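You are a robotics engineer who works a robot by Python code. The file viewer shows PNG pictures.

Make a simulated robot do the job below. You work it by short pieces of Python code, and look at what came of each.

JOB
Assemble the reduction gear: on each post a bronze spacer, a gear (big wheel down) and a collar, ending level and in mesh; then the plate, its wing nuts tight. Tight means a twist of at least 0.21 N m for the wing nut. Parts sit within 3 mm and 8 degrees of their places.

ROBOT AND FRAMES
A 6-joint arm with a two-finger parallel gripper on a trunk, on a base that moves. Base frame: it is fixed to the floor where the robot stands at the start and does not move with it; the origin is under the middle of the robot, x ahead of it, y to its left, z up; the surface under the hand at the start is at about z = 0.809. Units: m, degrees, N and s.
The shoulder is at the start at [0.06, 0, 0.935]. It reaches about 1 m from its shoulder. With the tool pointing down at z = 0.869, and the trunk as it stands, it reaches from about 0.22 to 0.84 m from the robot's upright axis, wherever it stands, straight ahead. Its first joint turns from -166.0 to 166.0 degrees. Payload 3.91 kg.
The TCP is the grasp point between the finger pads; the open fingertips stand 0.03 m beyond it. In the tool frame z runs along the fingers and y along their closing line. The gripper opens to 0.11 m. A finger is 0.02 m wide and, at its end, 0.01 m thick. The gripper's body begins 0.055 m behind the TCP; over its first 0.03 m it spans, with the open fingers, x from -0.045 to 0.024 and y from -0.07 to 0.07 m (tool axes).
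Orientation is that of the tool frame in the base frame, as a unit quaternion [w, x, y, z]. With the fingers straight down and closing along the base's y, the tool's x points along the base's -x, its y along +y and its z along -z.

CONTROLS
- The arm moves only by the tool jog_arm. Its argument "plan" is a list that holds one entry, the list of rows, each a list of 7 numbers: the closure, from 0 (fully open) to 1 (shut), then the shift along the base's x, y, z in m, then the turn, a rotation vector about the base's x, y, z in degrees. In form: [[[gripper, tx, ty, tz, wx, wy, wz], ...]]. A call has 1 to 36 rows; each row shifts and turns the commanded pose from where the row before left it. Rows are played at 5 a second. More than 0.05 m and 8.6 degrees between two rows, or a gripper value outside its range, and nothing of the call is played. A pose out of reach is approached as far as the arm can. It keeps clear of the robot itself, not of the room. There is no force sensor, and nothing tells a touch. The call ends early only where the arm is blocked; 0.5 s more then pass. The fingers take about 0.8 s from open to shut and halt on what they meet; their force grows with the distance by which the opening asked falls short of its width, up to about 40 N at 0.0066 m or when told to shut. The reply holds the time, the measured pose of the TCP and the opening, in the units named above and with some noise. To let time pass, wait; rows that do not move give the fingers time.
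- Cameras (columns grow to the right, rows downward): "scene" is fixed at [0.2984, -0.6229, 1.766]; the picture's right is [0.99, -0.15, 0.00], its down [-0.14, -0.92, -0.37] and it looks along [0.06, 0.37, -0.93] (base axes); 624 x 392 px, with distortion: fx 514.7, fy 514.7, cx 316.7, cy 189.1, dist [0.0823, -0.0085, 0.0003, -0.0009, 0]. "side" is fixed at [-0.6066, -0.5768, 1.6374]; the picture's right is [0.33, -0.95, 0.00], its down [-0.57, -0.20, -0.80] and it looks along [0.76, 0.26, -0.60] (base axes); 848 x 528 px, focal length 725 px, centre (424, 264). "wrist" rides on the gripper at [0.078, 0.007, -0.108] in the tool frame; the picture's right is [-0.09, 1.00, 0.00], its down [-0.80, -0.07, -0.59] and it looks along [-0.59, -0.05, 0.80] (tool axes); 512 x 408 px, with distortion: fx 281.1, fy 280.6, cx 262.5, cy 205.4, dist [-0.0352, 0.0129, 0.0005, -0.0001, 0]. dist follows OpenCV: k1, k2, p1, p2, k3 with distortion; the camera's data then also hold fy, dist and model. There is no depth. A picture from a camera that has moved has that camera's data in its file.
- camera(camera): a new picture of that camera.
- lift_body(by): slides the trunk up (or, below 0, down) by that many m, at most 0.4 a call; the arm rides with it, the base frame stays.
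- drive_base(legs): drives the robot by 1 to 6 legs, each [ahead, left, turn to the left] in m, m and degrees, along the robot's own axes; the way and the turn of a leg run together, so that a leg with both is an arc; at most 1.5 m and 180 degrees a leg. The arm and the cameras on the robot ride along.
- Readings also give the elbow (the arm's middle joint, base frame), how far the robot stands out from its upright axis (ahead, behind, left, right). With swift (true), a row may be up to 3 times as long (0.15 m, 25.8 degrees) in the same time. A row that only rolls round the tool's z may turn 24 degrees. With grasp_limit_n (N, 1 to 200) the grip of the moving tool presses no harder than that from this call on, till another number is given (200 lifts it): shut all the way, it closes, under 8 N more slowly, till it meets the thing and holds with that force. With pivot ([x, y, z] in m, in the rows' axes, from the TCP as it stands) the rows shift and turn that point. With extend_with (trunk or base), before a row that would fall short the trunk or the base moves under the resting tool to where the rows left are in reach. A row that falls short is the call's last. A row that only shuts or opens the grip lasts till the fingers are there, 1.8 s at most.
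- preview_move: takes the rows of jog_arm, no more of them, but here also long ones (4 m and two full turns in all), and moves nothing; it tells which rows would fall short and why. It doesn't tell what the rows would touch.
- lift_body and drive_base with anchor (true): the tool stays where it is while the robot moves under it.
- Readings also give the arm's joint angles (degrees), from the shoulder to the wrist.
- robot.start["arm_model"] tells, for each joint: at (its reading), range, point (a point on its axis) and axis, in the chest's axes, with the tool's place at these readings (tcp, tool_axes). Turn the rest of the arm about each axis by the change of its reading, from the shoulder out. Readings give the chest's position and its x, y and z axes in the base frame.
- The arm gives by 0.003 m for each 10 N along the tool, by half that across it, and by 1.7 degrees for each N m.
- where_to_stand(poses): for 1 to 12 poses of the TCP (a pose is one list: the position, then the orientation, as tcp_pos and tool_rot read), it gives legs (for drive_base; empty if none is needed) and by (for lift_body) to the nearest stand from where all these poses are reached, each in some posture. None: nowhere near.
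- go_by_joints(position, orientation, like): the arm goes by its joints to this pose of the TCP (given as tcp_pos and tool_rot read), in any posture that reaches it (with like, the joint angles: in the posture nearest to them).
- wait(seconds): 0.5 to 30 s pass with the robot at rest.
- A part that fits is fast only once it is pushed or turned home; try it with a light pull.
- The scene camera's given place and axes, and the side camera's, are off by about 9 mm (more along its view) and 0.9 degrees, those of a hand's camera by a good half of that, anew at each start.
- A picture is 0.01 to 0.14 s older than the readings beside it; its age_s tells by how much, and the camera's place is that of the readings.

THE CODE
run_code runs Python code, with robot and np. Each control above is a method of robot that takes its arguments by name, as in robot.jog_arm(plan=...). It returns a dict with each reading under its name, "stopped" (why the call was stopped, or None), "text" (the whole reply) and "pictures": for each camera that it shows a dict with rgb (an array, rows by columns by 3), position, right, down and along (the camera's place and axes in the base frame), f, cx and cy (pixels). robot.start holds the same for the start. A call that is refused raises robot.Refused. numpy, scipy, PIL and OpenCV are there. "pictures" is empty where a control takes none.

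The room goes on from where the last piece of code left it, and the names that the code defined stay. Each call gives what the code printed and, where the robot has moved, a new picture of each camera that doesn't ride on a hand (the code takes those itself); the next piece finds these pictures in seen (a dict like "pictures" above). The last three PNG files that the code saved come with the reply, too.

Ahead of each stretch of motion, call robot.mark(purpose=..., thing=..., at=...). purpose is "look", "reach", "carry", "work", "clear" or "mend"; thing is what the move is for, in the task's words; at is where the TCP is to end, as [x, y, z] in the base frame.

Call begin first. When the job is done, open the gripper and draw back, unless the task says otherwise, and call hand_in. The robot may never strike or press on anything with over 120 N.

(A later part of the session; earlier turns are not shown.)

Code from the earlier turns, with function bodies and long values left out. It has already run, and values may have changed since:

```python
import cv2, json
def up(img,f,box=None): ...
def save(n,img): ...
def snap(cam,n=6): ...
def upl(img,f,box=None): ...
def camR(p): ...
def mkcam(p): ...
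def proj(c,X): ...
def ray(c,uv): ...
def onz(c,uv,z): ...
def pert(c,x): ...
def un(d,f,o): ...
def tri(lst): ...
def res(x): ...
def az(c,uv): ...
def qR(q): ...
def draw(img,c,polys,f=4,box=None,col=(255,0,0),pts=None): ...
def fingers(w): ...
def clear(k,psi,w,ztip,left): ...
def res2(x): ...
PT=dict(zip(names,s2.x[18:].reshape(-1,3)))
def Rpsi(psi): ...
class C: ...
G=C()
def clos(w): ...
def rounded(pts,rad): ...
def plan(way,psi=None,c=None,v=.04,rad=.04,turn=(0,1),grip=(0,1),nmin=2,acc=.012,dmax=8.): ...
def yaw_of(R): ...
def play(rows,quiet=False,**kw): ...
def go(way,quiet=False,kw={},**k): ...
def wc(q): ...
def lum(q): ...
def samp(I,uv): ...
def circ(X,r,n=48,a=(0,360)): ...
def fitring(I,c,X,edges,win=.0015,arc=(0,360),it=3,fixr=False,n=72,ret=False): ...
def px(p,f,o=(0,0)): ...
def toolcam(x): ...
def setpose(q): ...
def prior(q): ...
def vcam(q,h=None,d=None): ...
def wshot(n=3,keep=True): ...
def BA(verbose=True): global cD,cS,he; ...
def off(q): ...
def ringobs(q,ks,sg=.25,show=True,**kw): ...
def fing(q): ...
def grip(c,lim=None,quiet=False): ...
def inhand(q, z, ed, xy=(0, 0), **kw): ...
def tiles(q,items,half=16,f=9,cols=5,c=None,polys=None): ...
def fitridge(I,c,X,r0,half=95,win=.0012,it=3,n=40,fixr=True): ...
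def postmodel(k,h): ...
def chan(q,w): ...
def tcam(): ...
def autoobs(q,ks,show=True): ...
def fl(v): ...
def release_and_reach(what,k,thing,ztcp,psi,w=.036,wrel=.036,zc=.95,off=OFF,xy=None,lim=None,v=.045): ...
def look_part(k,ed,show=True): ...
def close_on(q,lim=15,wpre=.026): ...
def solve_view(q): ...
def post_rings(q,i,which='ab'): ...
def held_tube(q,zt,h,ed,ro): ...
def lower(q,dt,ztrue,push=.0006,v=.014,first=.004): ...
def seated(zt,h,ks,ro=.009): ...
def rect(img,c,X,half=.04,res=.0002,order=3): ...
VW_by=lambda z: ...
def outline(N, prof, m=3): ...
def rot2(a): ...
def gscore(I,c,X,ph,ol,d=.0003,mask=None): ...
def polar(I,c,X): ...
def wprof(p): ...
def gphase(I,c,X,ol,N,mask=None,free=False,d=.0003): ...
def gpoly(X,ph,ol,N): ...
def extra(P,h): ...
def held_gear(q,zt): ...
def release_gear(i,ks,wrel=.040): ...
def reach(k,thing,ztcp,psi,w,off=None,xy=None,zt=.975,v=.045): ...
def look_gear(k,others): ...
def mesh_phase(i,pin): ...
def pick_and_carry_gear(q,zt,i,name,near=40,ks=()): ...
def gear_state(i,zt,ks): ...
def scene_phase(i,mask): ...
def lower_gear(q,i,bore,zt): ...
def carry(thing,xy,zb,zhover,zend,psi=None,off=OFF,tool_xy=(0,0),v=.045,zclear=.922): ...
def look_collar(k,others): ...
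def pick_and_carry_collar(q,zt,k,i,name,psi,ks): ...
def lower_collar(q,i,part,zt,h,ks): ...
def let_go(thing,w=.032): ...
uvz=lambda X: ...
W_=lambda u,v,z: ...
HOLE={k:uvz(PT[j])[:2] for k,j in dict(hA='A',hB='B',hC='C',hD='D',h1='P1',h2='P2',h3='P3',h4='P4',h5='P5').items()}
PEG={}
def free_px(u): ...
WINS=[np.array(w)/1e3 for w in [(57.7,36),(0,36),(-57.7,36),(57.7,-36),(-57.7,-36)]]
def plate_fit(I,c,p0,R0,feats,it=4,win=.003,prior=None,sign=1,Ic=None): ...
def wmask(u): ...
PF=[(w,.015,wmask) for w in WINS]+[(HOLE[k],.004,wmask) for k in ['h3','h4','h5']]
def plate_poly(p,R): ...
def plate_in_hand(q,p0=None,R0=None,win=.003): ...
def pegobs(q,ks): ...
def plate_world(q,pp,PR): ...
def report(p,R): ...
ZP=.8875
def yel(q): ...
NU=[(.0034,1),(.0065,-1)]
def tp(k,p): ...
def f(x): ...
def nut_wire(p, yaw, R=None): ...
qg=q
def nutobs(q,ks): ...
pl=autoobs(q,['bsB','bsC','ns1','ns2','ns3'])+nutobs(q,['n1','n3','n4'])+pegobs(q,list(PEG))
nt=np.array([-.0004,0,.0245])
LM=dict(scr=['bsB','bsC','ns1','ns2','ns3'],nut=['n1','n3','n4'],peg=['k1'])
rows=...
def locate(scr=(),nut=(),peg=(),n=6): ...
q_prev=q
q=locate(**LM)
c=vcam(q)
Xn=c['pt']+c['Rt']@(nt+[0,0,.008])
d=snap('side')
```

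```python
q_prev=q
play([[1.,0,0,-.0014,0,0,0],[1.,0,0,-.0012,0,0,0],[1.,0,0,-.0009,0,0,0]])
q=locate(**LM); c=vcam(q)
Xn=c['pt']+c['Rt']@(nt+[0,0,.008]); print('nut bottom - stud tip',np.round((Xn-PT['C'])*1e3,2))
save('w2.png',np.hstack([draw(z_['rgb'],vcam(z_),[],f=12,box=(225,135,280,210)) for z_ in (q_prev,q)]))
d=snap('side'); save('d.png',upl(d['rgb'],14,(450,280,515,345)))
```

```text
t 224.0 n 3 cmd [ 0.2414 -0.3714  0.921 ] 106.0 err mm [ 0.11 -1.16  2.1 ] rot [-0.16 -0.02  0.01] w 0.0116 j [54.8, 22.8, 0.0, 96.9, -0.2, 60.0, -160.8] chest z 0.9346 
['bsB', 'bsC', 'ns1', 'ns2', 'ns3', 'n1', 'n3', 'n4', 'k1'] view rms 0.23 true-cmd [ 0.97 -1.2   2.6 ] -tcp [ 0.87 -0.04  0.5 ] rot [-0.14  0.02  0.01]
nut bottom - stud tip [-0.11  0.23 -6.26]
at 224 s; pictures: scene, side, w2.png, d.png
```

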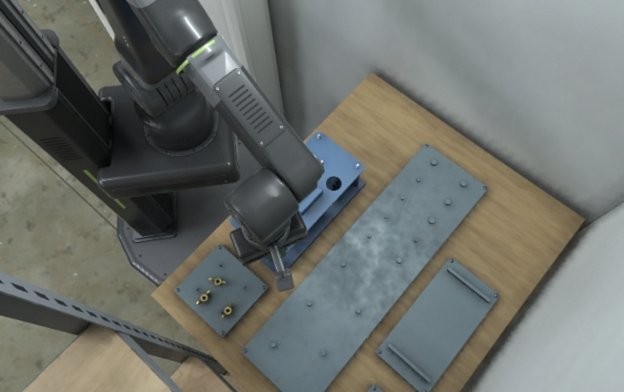

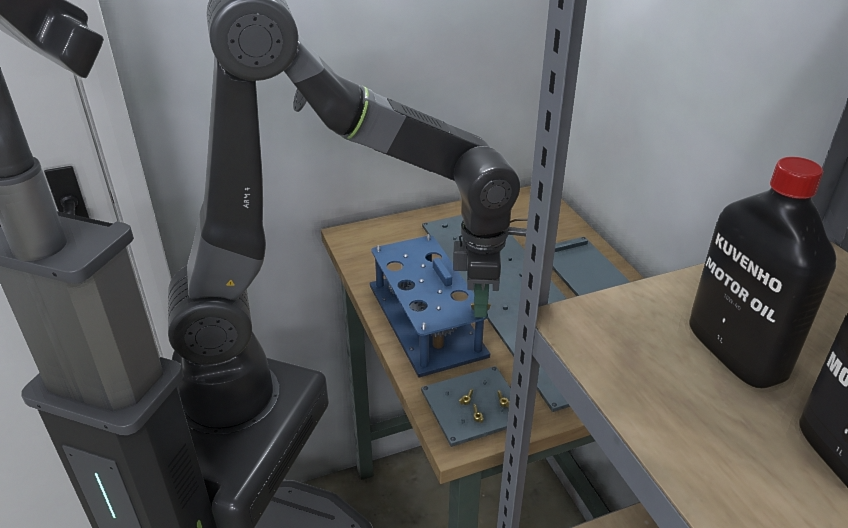

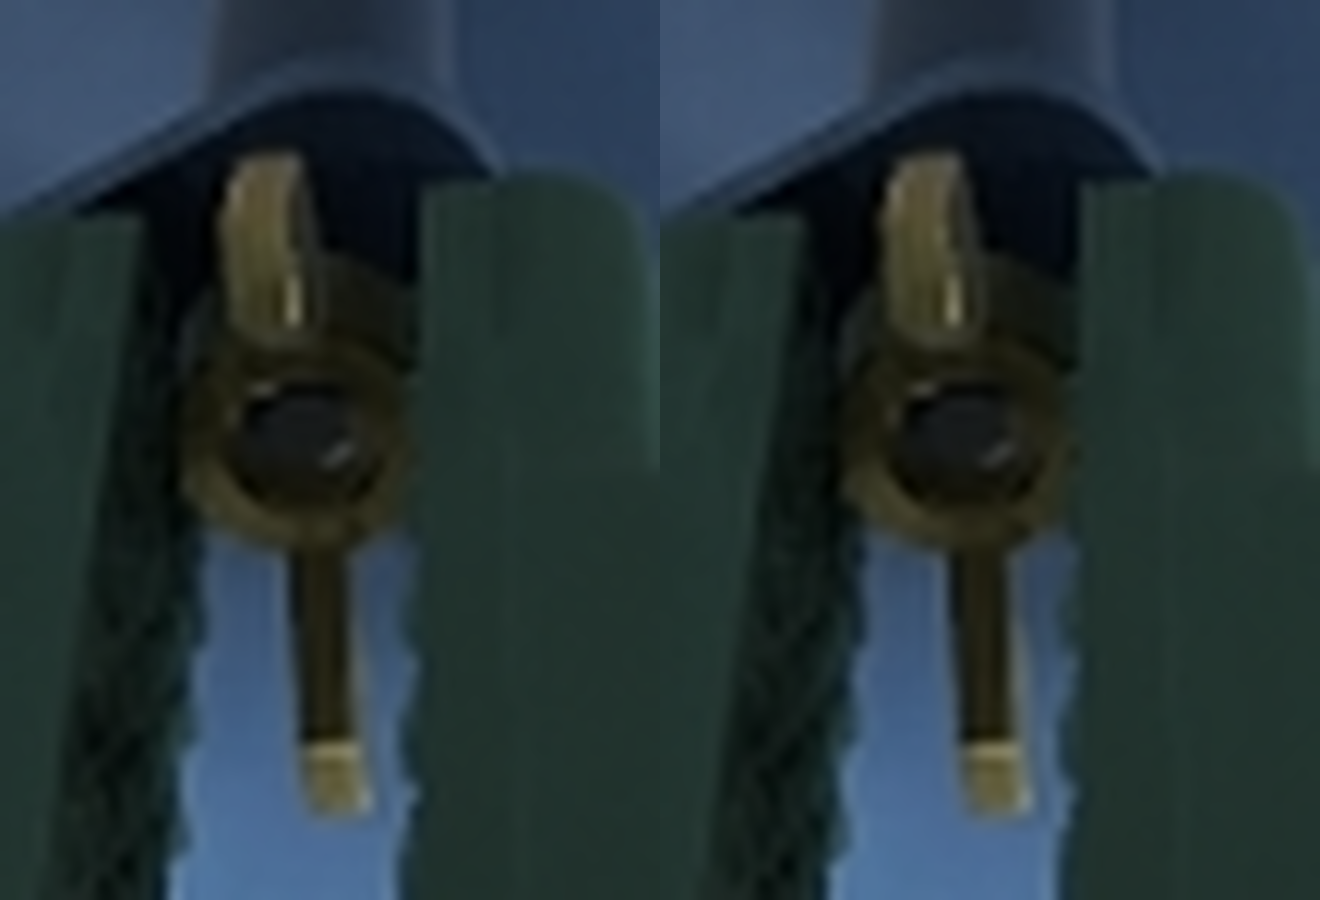

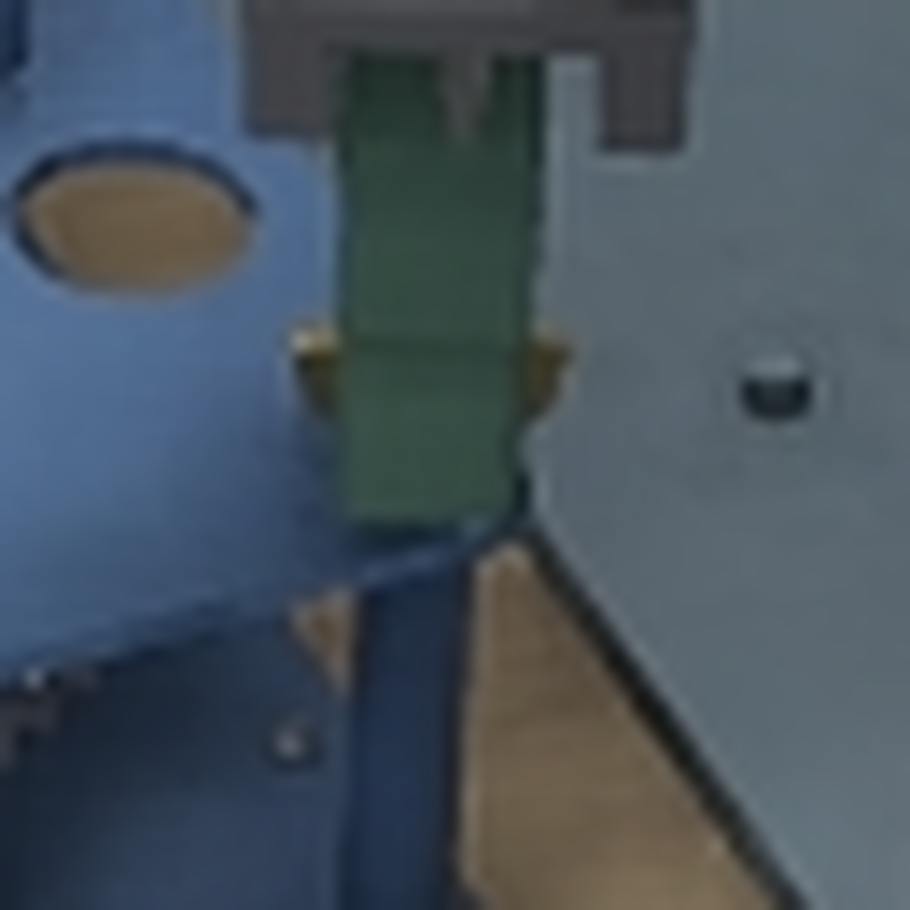

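```python
robot.mark(purpose='work',thing='wing nut',at=fl([*PT['C'][:2],.921]))
def roll(total,c,vmax=21.,acc=7.,first=None):
    s=np.sign(total); T=abs(total)
    for n in range(1,80):
        k=np.arange(n)+1.; pr=np.minimum(vmax,np.minimum(k,n+1-k)*acc)
        if pr.sum()>=T: break
    pr=pr*T/pr.sum()
    return [[float(c),0.,0.,0.,0.,0.,float(s*a)] for a in pr]
rows=roll(-166,1.); rows[0][3]=.001; print([round(r[6],1) for r in rows])
play(rows)
q_prev=q; q=wshot(6,keep=False); c=vcam(q)
save('w.png',upl(q['rgb'],2))
save('w2.png',np.hstack([draw(z_['rgb'],vcam(z_),[],f=12,box=(225,135,280,210)) for z_ in (q_prev,q)]))
print(q['pt'],q['tcp'])
```

```text
[-6.9, -13.8, -20.8, -20.8, -20.8, -20.8, -20.8, -20.8, -13.8, -6.9]
t 226.4 n 10 cmd [ 0.2414 -0.3714  0.922 ] -60.0 err mm [ 0.21 -1.36  0.6 ] rot [0.16 0.04 0.41] w 0.0116 j [54.8, 23.0, 0.0, 96.7, -0.2, 60.4, 4.9] chest z 0.9345 
[ 0.2421 -0.3736  0.9227] [ 0.2416 -0.3728  0.9226]
at 226 s; pictures: scene, side, w.png, w2.png
```

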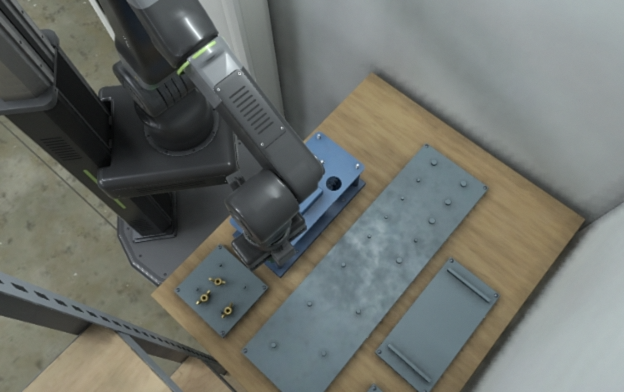

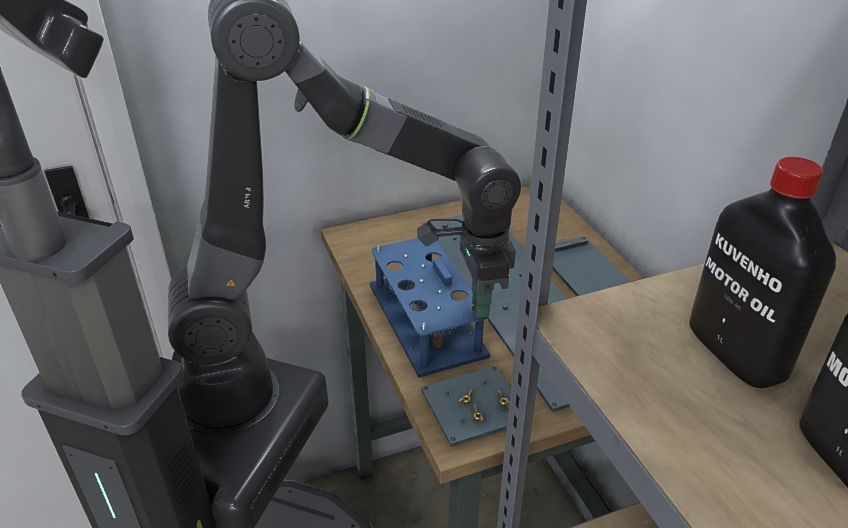

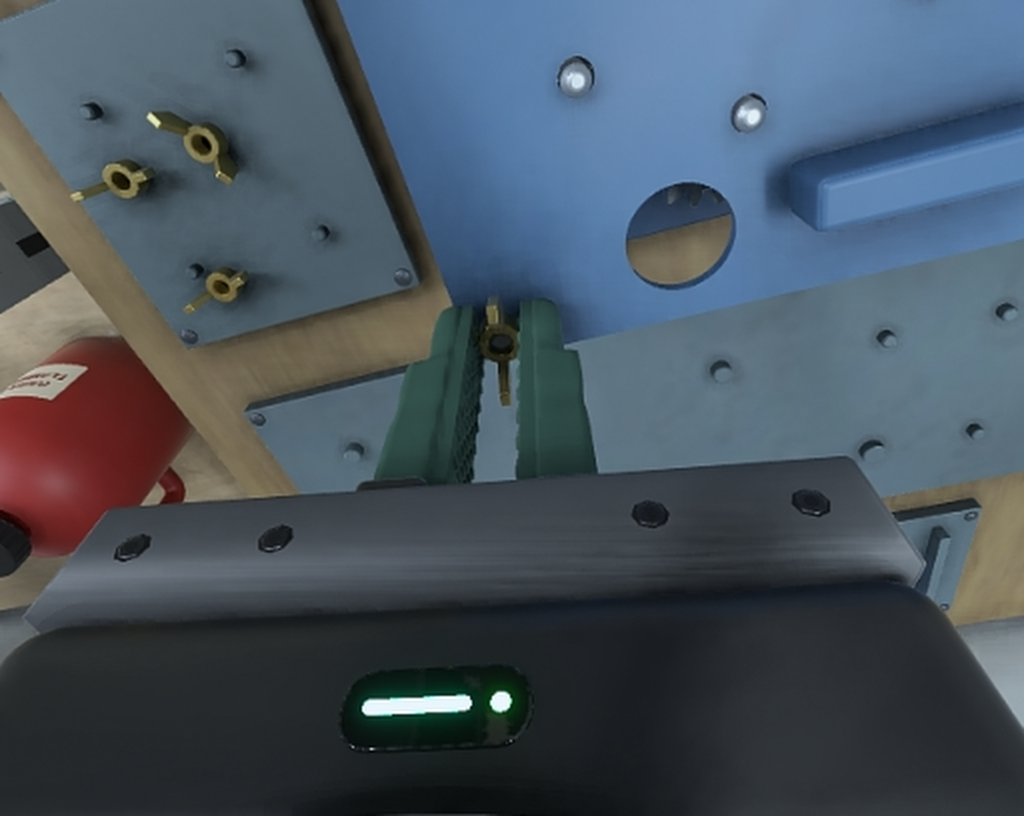

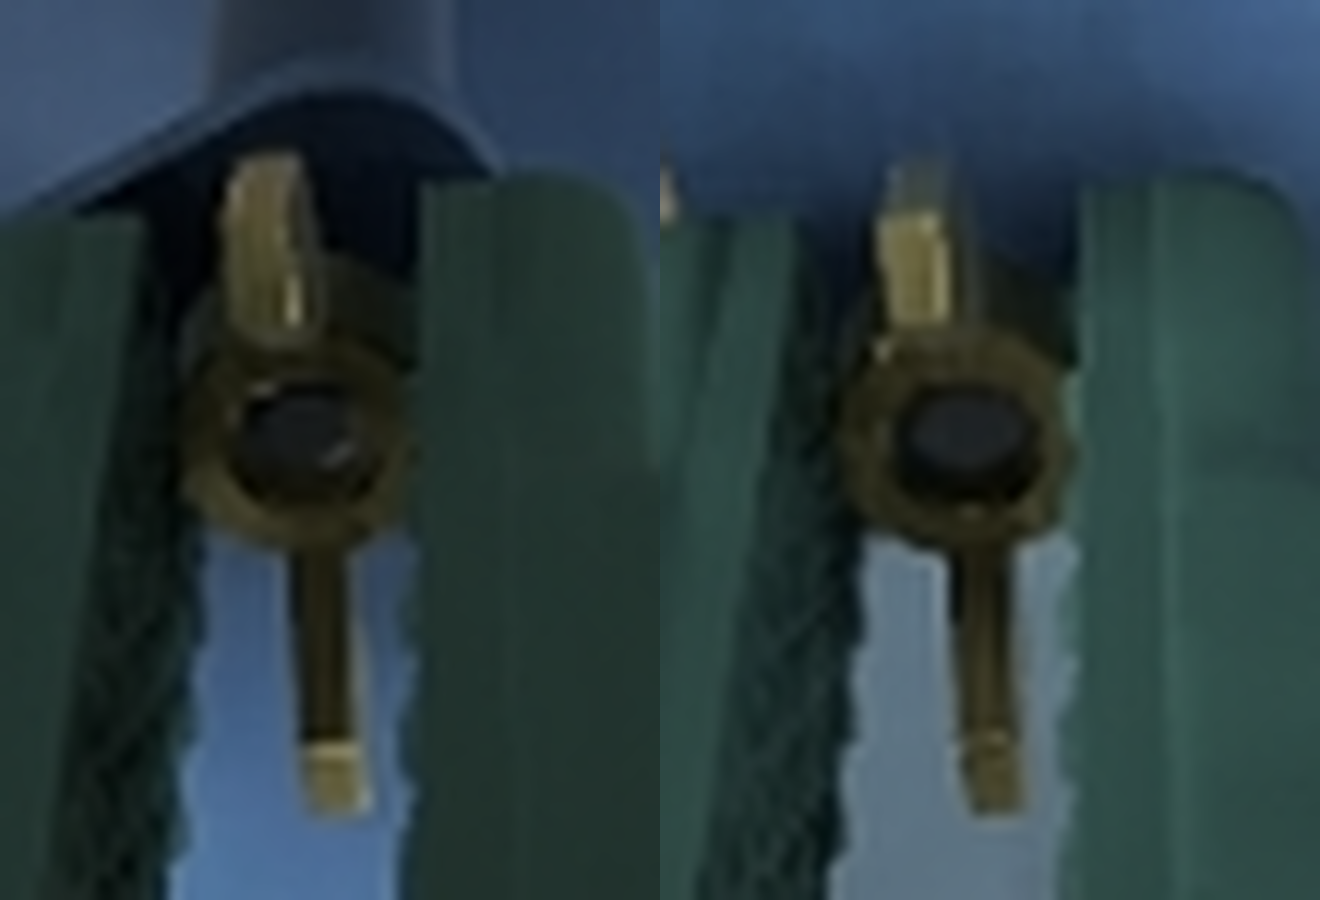

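```python
play(roll(-163,1.))
q_prev=q; q=locate(**LM); c=vcam(q)
Xn=c['pt']+c['Rt']@(nt+[0,0,.008]); print('nut bottom - stud tip',np.round((Xn-PT['C'])*1e3,2))
save('w.png',draw(q['rgb'],c,q['pl'],f=2))
save('w2.png',np.hstack([draw(z_['rgb'],vcam(z_),[],f=12,box=(225,135,280,210)) for z_ in (q_prev,q)]))
print(q['pt'],q['tcp'],G.last['text'])
for k in ['A','B','C','D']: print(k,[round(float(np.linalg.norm((PT[k]-PT[p])[:2])),3) for p in ['P1','P2','P3','P4','P5']])
```

```text
t 228.7 n 10 cmd [ 0.2414 -0.3714  0.922 ] -223.0 err mm [ 0.61 -1.56 -0.3 ] rot [ 0.06 -0.15  0.18] w 0.0116 j [54.9, 23.0, 0.0, 96.9, 0.1, 60.2, 167.8] chest z 0.9345 
['bsB', 'bsC', 'ns1', 'ns2', 'ns3', 'n1', 'n3', 'n4'] view rms 0.14 true-cmd [ 1.16 -1.2   0.71] -tcp [0.55 0.36 1.01] rot [ 0.04 -0.05  0.14]
nut bottom - stud tip [-0.07  0.21 -7.14]
[ 0.2432 -0.3734  0.9234] [ 0.242  -0.373   0.9217] time: 228.7
tcp_pos: [0.242, -0.373, 0.9217]
tool_rot: [-0.001, 0.931, -0.365, 0.001]
width: 0.0116
joint angles: [54.9, 23.0, 0.0, 96.9, 0.1, 60.2, 167.8]
elbow: [0.1281, -0.0987, 1.3505]
joints allow a turn about the tool's z of: [0.0, -340.0]
trunk travel left (down, up): [-0.35, 0.19]
robot x, y, heading: [-0.0011, -0.0005, 0.0]
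stands out: [0.351, 0.28, 0.28, 0.457]
chest position: [-0.0006, -0.0013, 0.9345]
chest axes: [[1.0, 0.0, 0.0001], [0.0, 1.0, 0.0009], [-0.0001, -0.0009, 1.0]]
A [0.052, 0.093, 0.118, 0.161, 0.193]
B [0.067, 0.083, 0.125, 0.155, 0.197]
C [0.197, 0.155, 0.126, 0.083, 0.067]
D [0.193, 0.161, 0.119, 0.093, 0.052]
at 229 s; pictures: scene, side, w.png, w2.png
```

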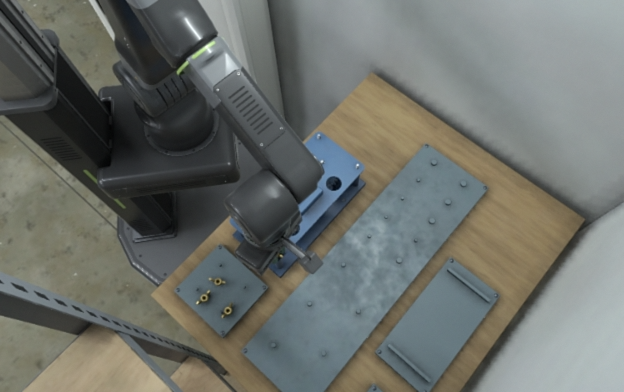

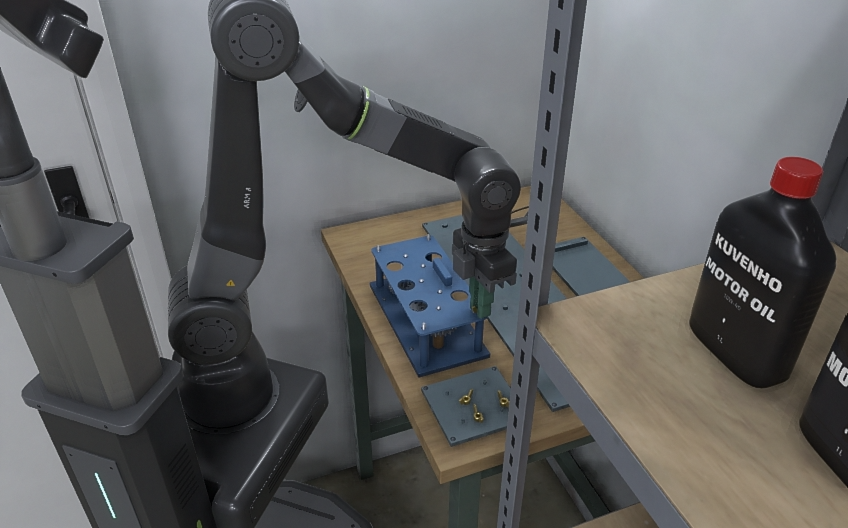

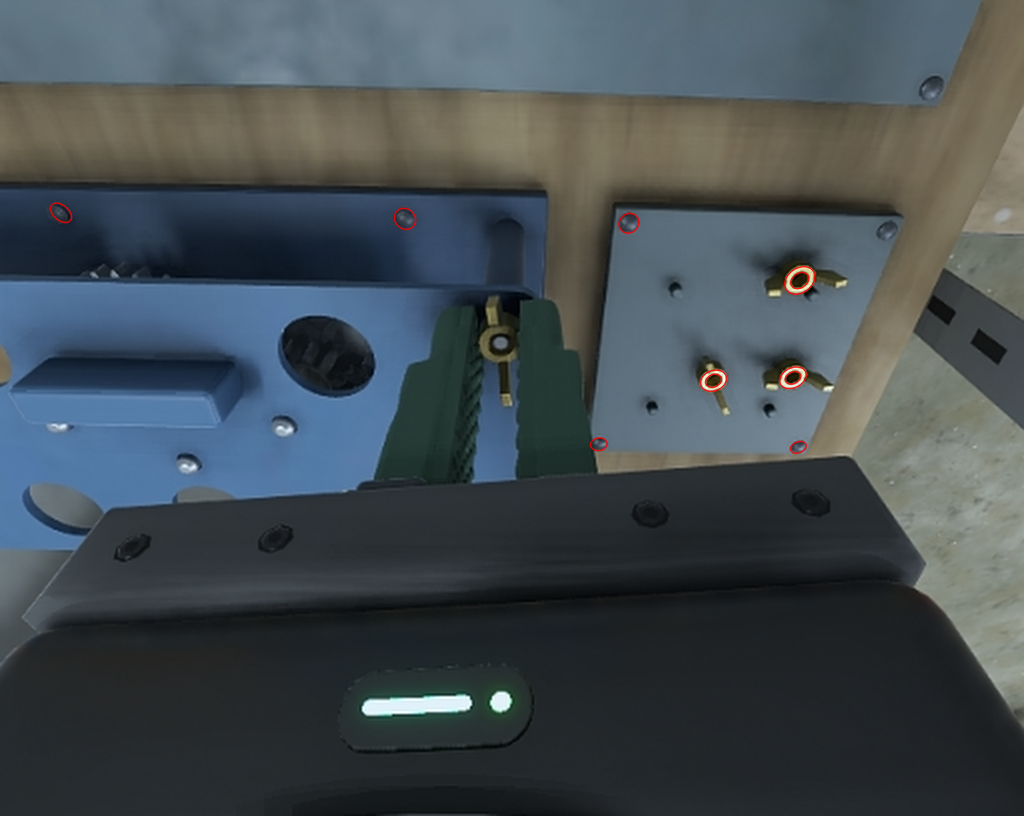

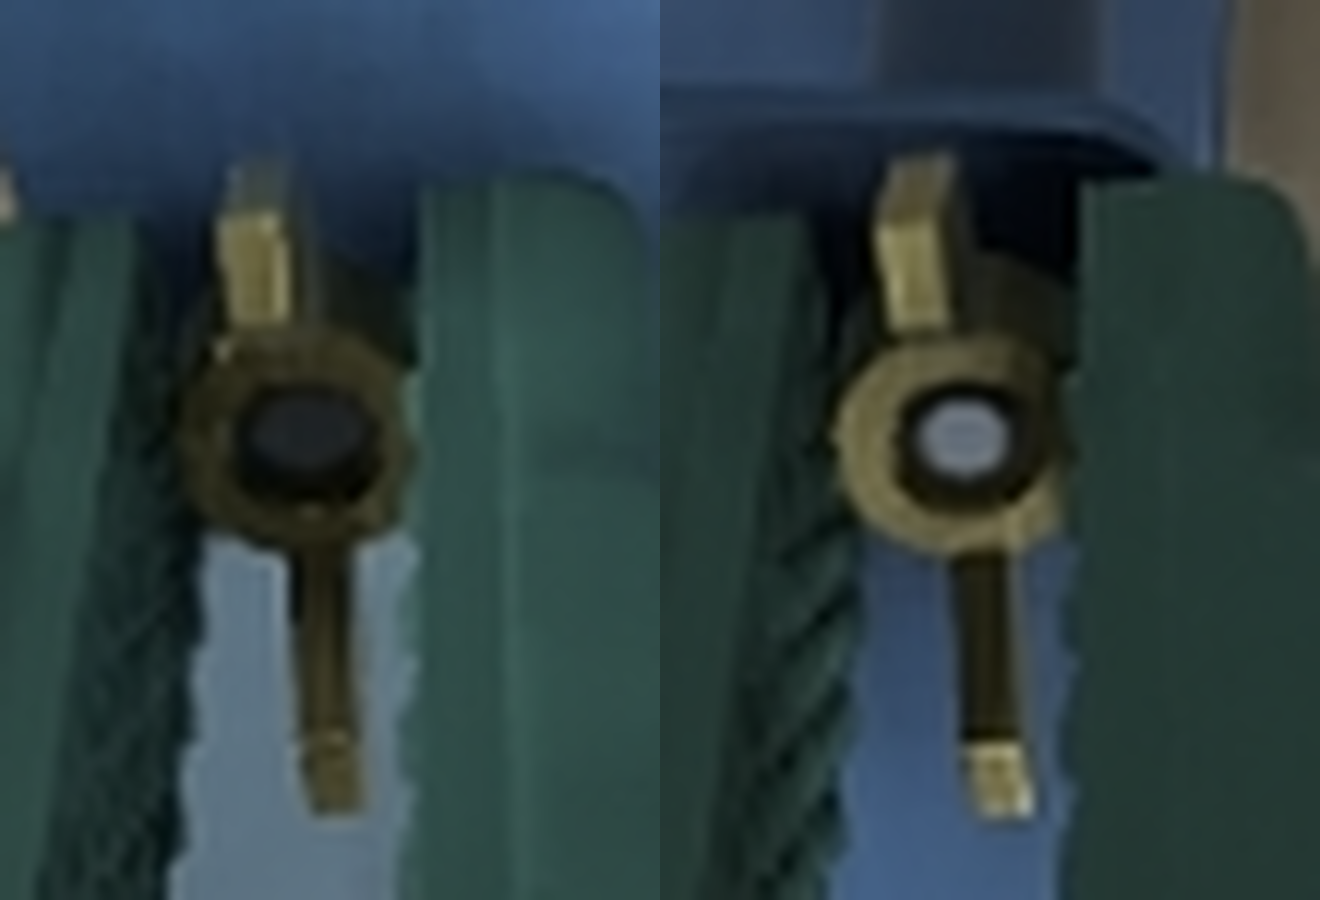

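```python
WO=.043
def regrip(psi,dz=0.,lim=20,dxy=(0,0)):
    r=roll(psi-G.psi,clos(WO),vmax=23.5,acc=8.); r[0][1:4]=[float(dxy[0]),float(dxy[1]),float(dz)]; r[-1][0]=clos(.034)
    return play([[clos(WO),0,0,0,0,0,0]]+r+[[1.,0,0,0,0,0,0]],grasp_limit_n=lim)
regrip(112.,-.0005)
q_prev=q; q=locate(**LM); c=vcam(q)
save('w2.png',np.hstack([draw(z_['rgb'],vcam(z_),[],f=12,box=(220,135,285,210)) for z_ in (q_prev,q)]))
print(q['pt'],q['tcp'])
```

```text
t 234.6 n 19 cmd [ 0.2414 -0.3714  0.9215] 112.0 err mm [ 0.91 -1.36 -0.2 ] rot [ 0.13  0.19 -0.14] w 0.0119 j [54.9, 23.2, 0.0, 96.8, -0.1, 60.2, -166.7] chest z 0.9345 
['bsB', 'bsC', 'ns1', 'ns2', 'ns3', 'n1', 'n3', 'n4', 'k1'] view rms 0.24 true-cmd [ 1.23 -1.46 -0.07] -tcp [ 0.33 -0.11  0.13] rot [ 0.11  0.12 -0.22]
[ 0.2433 -0.3735  0.921 ] [ 0.2423 -0.3728  0.9213]
at 235 s; pictures: scene, side, w2.png
```

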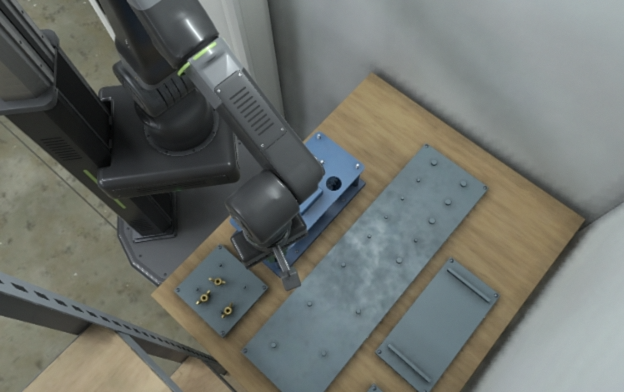

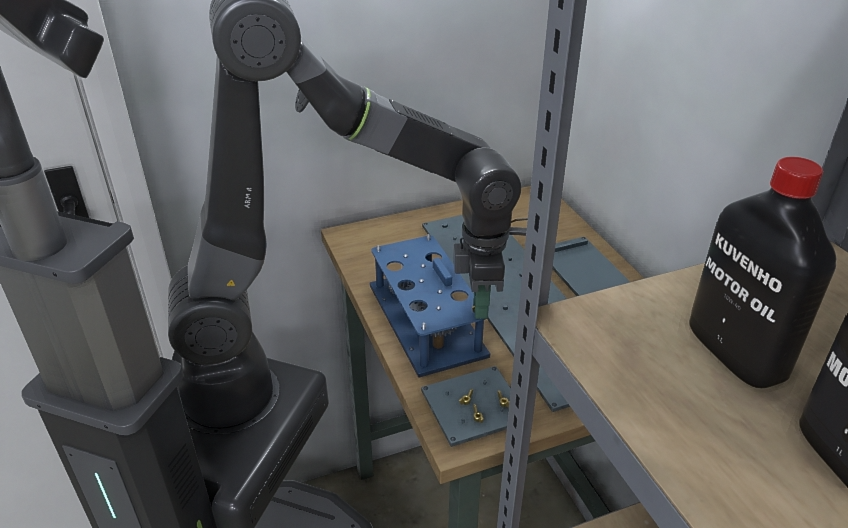

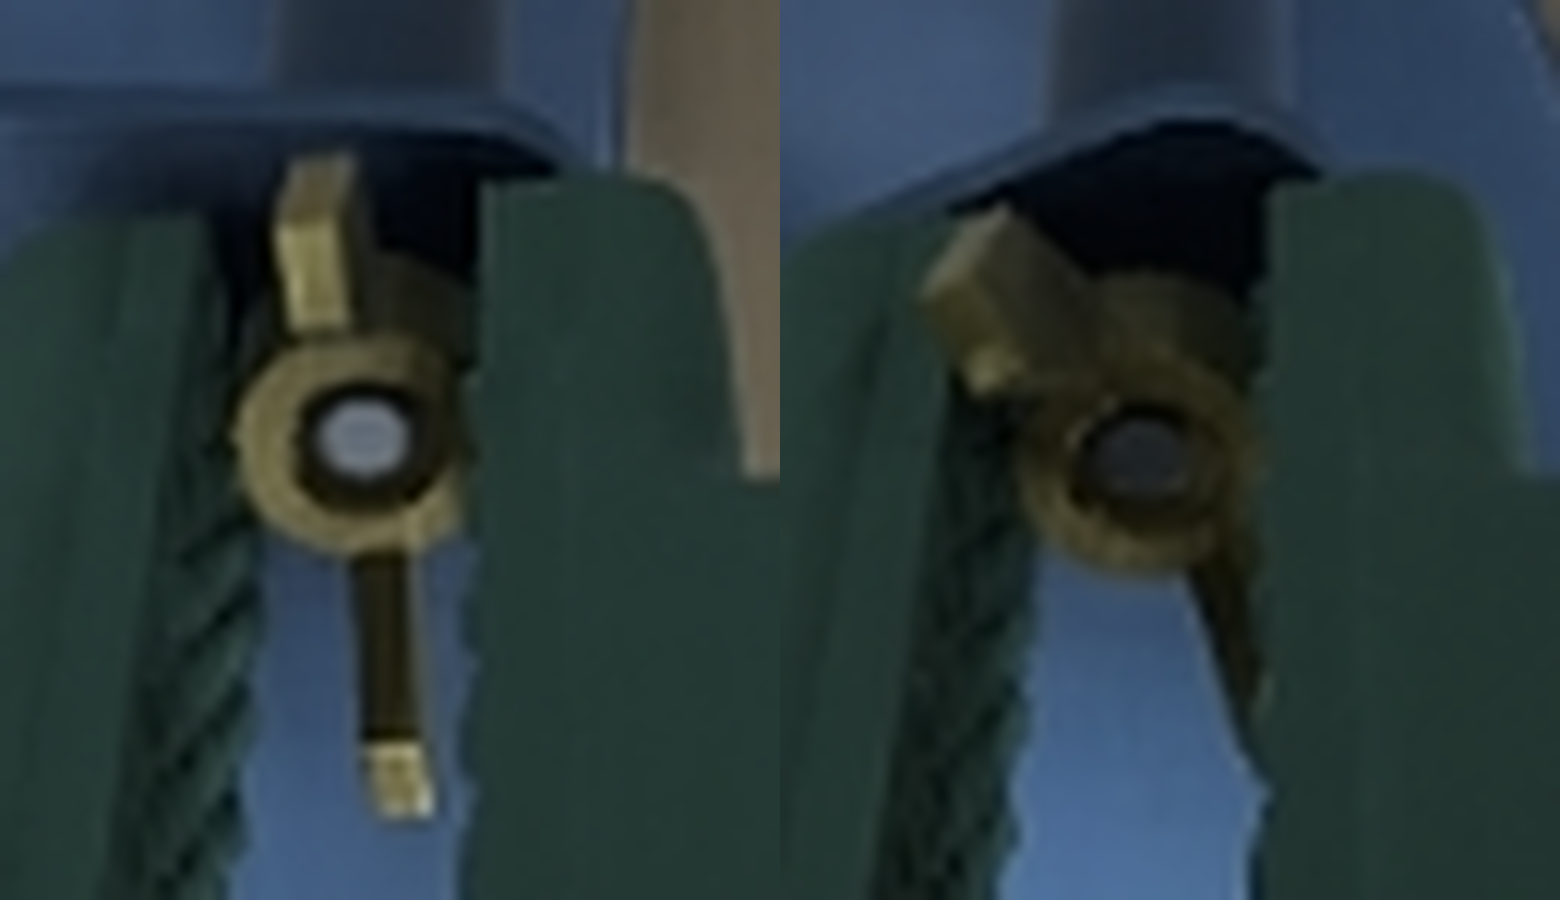

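```python
play(roll(-335,1.,vmax=22.,acc=7.5))
q_prev=q; q=locate(**LM); c=vcam(q)
save('w2.png',np.hstack([draw(z_['rgb'],vcam(z_),[],f=12,box=(220,135,285,210)) for z_ in (q_prev,q)]))
print(q['pt'],q['tcp'])
X,rs,rms=fitring(q['I'],c,PT['C'],[(.0019,-1)],win=.001); print(np.round((X-PT['C'])*1e3,2),rs)
print(PF); print(HOLE,WINS)
```

```text
t 238.6 n 18 cmd [ 0.2414 -0.3714  0.9215] -223.0 err mm [ 0.11 -1.66 -0.5 ] rot [-0.15 -0.06  0.04] w 0.0118 j [54.9, 23.1, 0.0, 97.1, 0.0, 59.6, 168.1] chest z 0.9345 
['bsB', 'bsC', 'ns1', 'ns2', 'ns3', 'n1', 'n3', 'n4'] view rms 0.34 true-cmd [ 1.36 -1.38 -1.03] -tcp [ 1.26  0.28 -0.53] rot [-0.06 -0.03  0.03]
[ 0.243  -0.3728  0.921 ] [ 0.2415 -0.3731  0.921 ]
[-0.08  0.26  0.  ] [0.002]
[(array([0.0577, 0.036 ]), 0.015, <function wmask at 0x7f9203effd80>), (array([0.   , 0.036]), 0.015, <function wmask at 0x7f9203effd80>), (array([-0.0577,  0.036 ]), 0.015, <function wmask at 0x7f9203effd80>), (array([ 0.0577, -0.036 ]), 0.015, <function wmask at 0x7f9203effd80>), (array([-0.0577, -0.036 ]), 0.015, <function wmask at 0x7f9203effd80>), (array([0.0001, 0.009 ]), 0.004, <function wmask at 0x7f9203effd80>), (array([-0.0384, -0.009 ]), 0.004, <function wmask at 0x7f9203effd80>), (array([-0.0768,  0.0089]), 0.004, <function wmask at 0x7f9203effd80>)]
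{'hA': array([0.1118, 0.0479]), 'hB': array([ 0.1119, -0.0479]), 'hC': array([-0.1119, -0.0479]), 'hD': array([-0.1118,  0.0479]), 'h1': array([0.0769, 0.009 ]), 'h2': array([ 0.0385, -0.009 ]), 'h3': array([0.0001, 0.009 ]), 'h4': array([-0.0384, -0.009 ]), 'h5': array([-0.0768,  0.0089])} [array([0.0577, 0.036 ]), array([0.   , 0.036]), array([-0.0577,  0.036 ]), array([ 0.0577, -0.036 ]), array([-0.0577, -0.036 ])]
at 239 s; pictures: scene, side, w2.png
```

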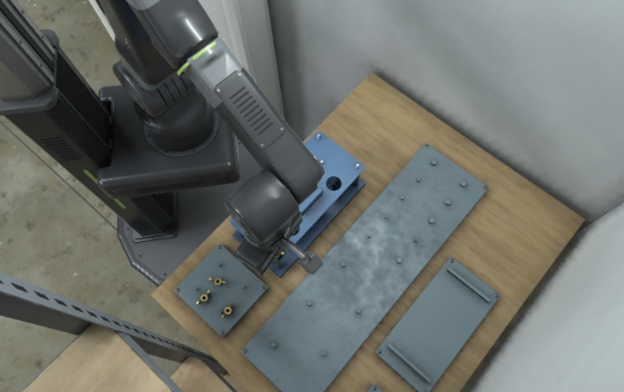

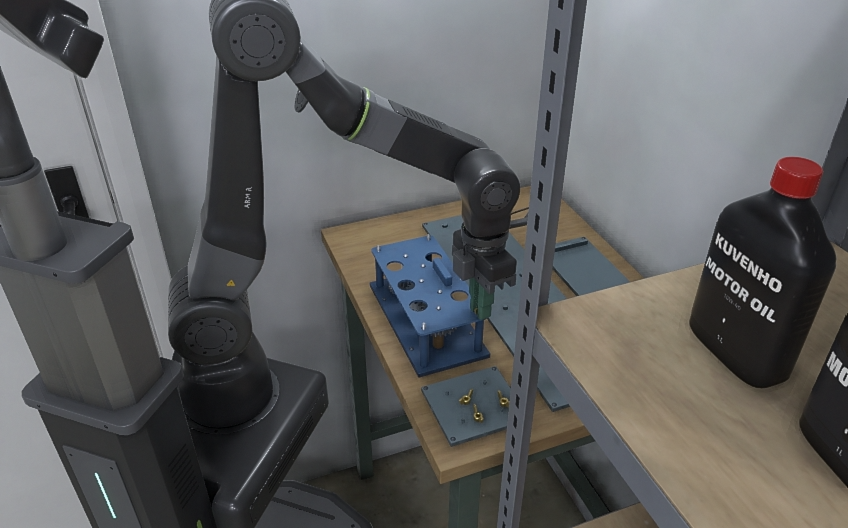

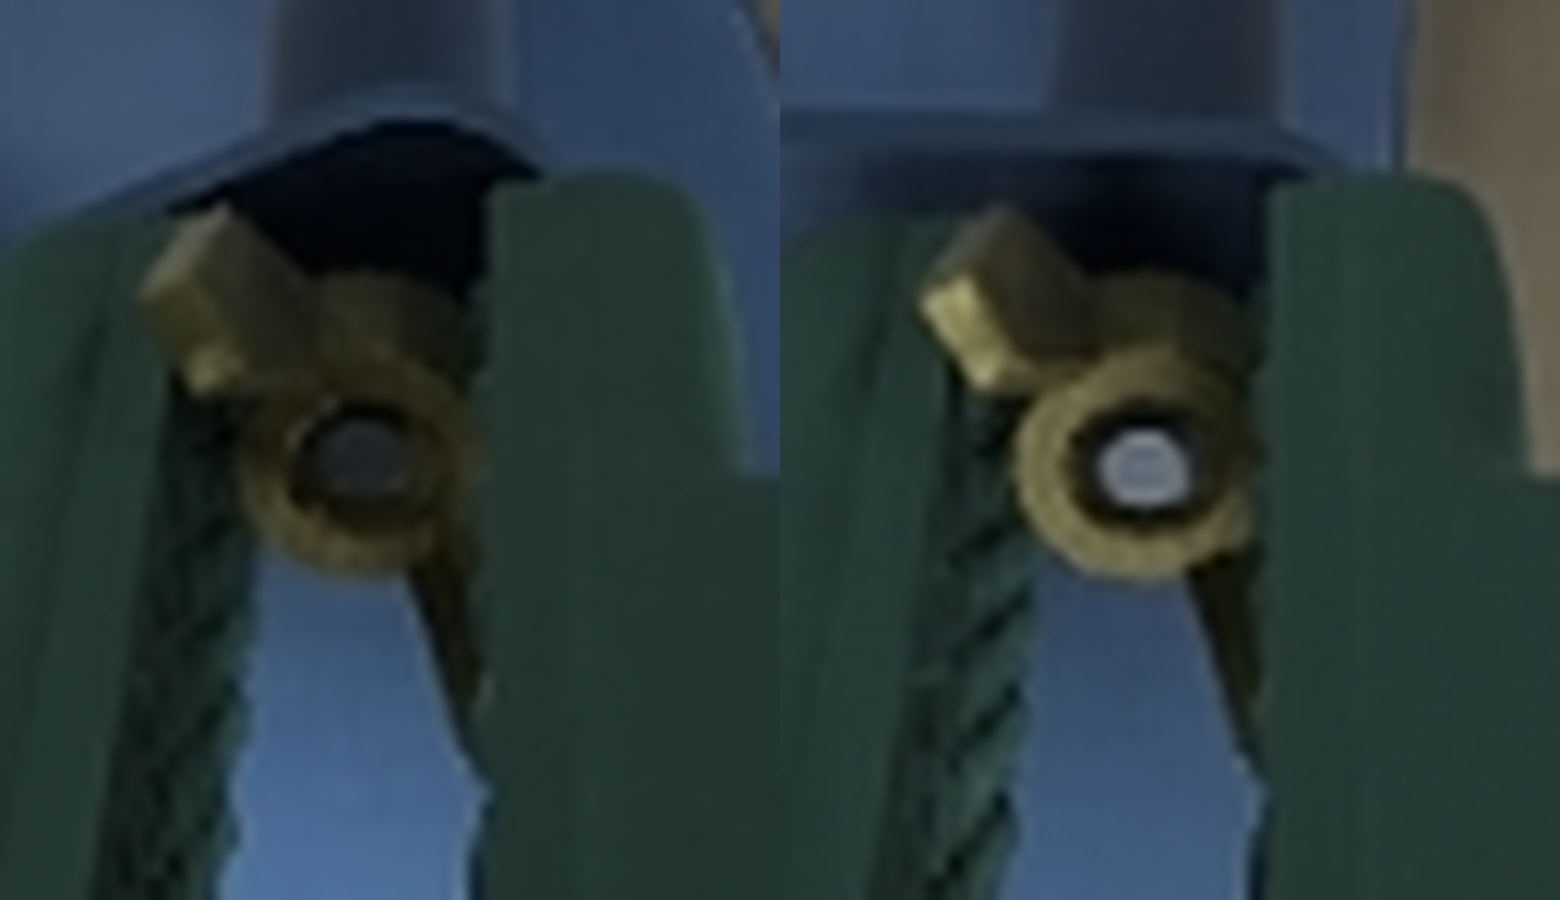

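```python
regrip(4.,-.0003,lim=10)
qa=wshot(6,keep=False)
play(roll(-227,1.,vmax=22.,acc=7.5))
q=locate(**LM); c=vcam(q)
save('w2.png',np.hstack([draw(z_['rgb'],vcam(z_),[],f=12,box=(220,135,285,210)) for z_ in (qa,q)]))
save('w.png',upl(qa['rgb'],2))
print(qa['pt'],qa['tcp'],q['pt'],q['tcp'])
```

```text
t 244.1 n 14 cmd [ 0.2414 -0.3714  0.9212] 4.0 err mm [ 2.41 -2.06 -0.6 ] rot [-0.12  0.11  0.01] w 0.0124 j [54.7, 23.2, 0.0, 97.1, -0.3, 59.8, -58.7] chest z 0.9345 
t 247.1 n 13 cmd [ 0.2414 -0.3714  0.9212] -223.0 err mm [ 2.41 -1.66 -2.  ] rot [0.13 0.32 0.18] w 0.0118 j [54.8, 23.2, 0.0, 97.0, -0.2, 60.0, 168.2] chest z 0.9345 
['bsB', 'bsC', 'ns1', 'ns2', 'ns3', 'n1', 'n3', 'n4'] view rms 0.13 true-cmd [ 1.22 -0.96 -0.69] -tcp [-1.18  0.69  1.31] rot [ 0.05  0.29 -0.01]
[ 0.2437 -0.3721  0.9208] [ 0.2438 -0.3735  0.9206] [ 0.2434 -0.3728  0.9211] [ 0.2438 -0.3731  0.9192]
at 247 s; pictures: scene, side, w2.png, w.png
```

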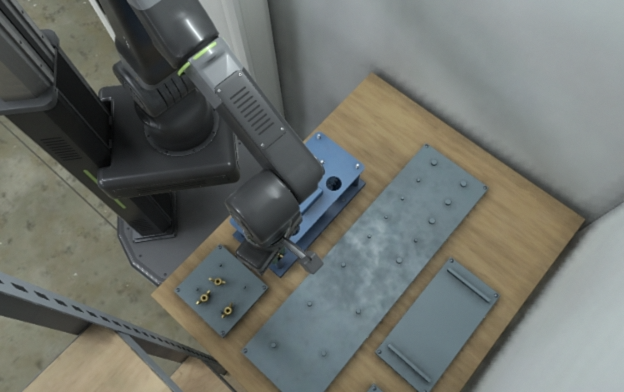

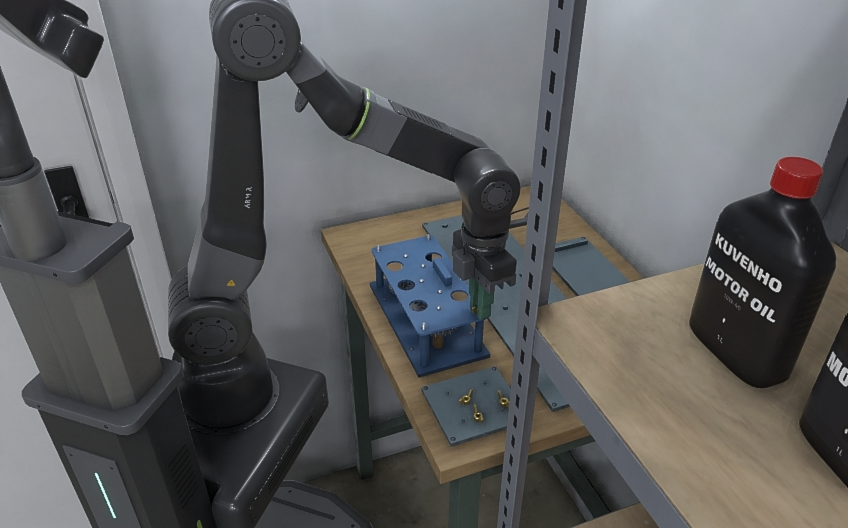

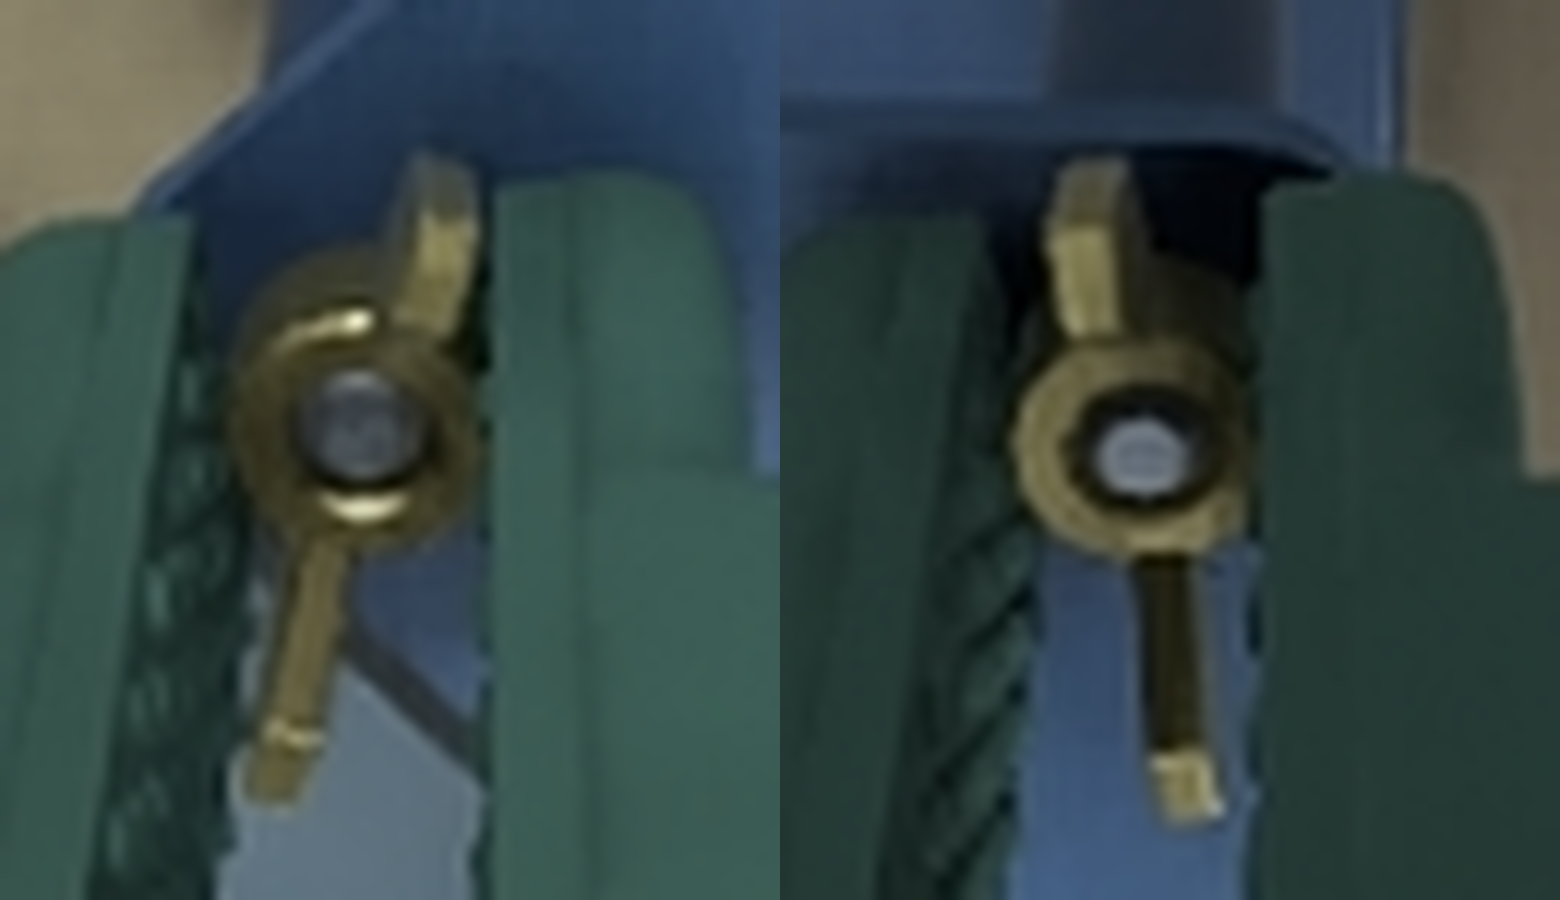

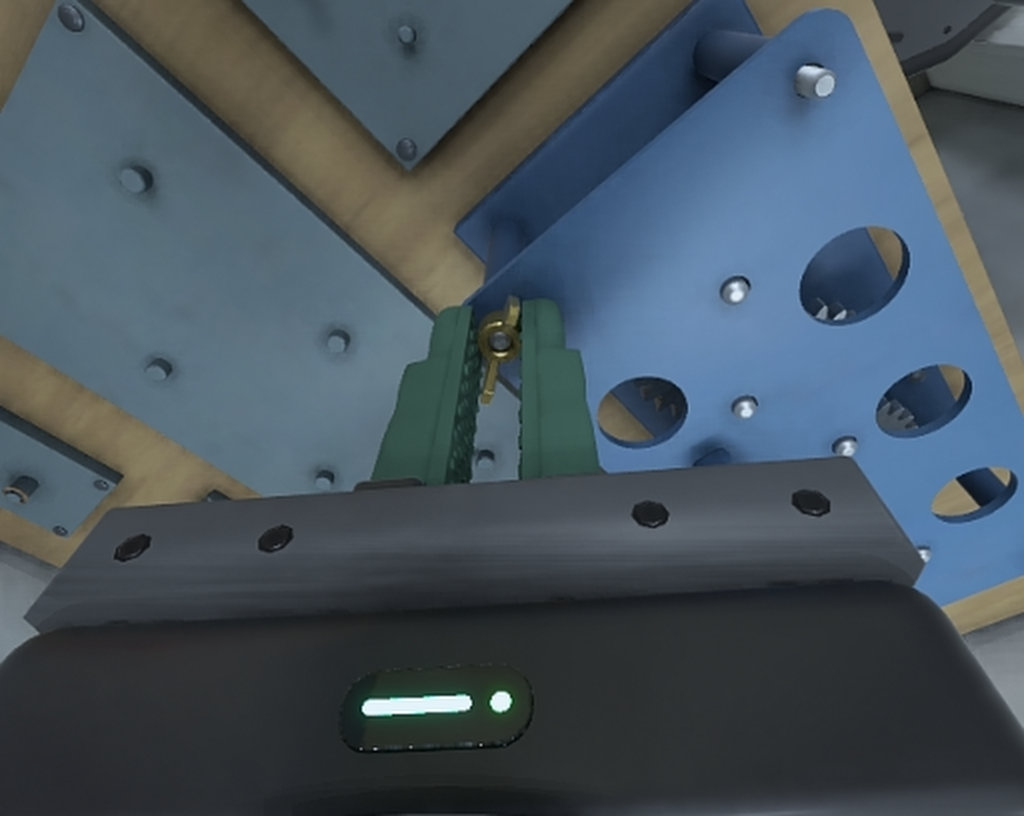

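```python
def brass(q):
    f=q['f32']; return np.clip(((f[...,0]-f[...,2])/(f.sum(-1)+20)-.01)/.06,0,1)
BOX=(222,138,282,212); SS=4
def nut_mask(phi,x0,z0=.0248,y0=0.,far=True):
    tc=tcam(); m=np.zeros(((BOX[3]-BOX[1])*SS,(BOX[2]-BOX[0])*SS),np.uint8); p=np.array([-x0,y0,-z0])
    a=np.radians(phi); e=np.array([np.cos(a),np.sin(a),0]); n=np.array([-np.sin(a),np.cos(a),0]); z=np.array([0,0,1.])
    parts=[np.vstack([circ(np.zeros(3),.0062),circ(-.007*z,.0062)])]
    for sg in ((1,-1) if far else (-1,)):
        parts.append(np.array([sg*r*e+t*n+h*z for t in (.0014,-.0014) for r,h in [(.0058,0),(.0112,.0093),(.0158,.0082),(.0155,.002),(.0064,-.006)]]))
    for P in parts:
        uv=(proj(tc,P+p)-BOX[:2]+.5)*SS-.5; h=cv2.convexHull(np.round(uv*16).astype(np.int32)); cv2.fillConvexPoly(m,h,255,cv2.LINE_AA,4)
    return cv2.resize(m.astype(np.float32)/255,(BOX[2]-BOX[0],BOX[3]-BOX[1]),interpolation=cv2.INTER_AREA)
def wing(q,rng=(-40,60)):
    Bm=brass(q)[BOX[1]:BOX[3],BOX[0]:BOX[2]]; Wt=np.zeros_like(Bm); Wt[:40]=1
    cost=lambda ph,x0:(Wt*(nut_mask(ph,x0)-Bm)**2).sum()
    best=min((cost(ph,x0),ph,x0) for ph in np.arange(*rng,4.) for x0 in (-.002,-.001,0,.001))
    best=min((cost(ph,x0),ph,x0) for ph in best[1]+np.arange(-3,3.1,.5) for x0 in best[2]+np.arange(-.0008,.0009,.0002))
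    return best[1],best[2],best[0]
T=[]
for z_ in (qg,q_prev,qa,q):
    ph,x0,cs=wing(z_); print(ph,round(x0*1e3,2),round(cs,1))
    T.append(np.vstack([draw(z_['rgb'],tcam(),nut_wire(np.array([-x0,0,-.0248]),ph),f=6,box=BOX),np.repeat(cv2.resize((brass(z_)[BOX[1]:BOX[3],BOX[0]:BOX[2]]*255).astype(np.uint8),None,fx=6,fy=6)[...,None],3,2)]))
save('w.png',np.hstack(T))
```

```text
1.0 -0.6 60.4
24.5 -2.0 88.6
-21.0 -1.0 324.1
4.5 -1.2 226.3
at 247 s; pictures: w.png
```

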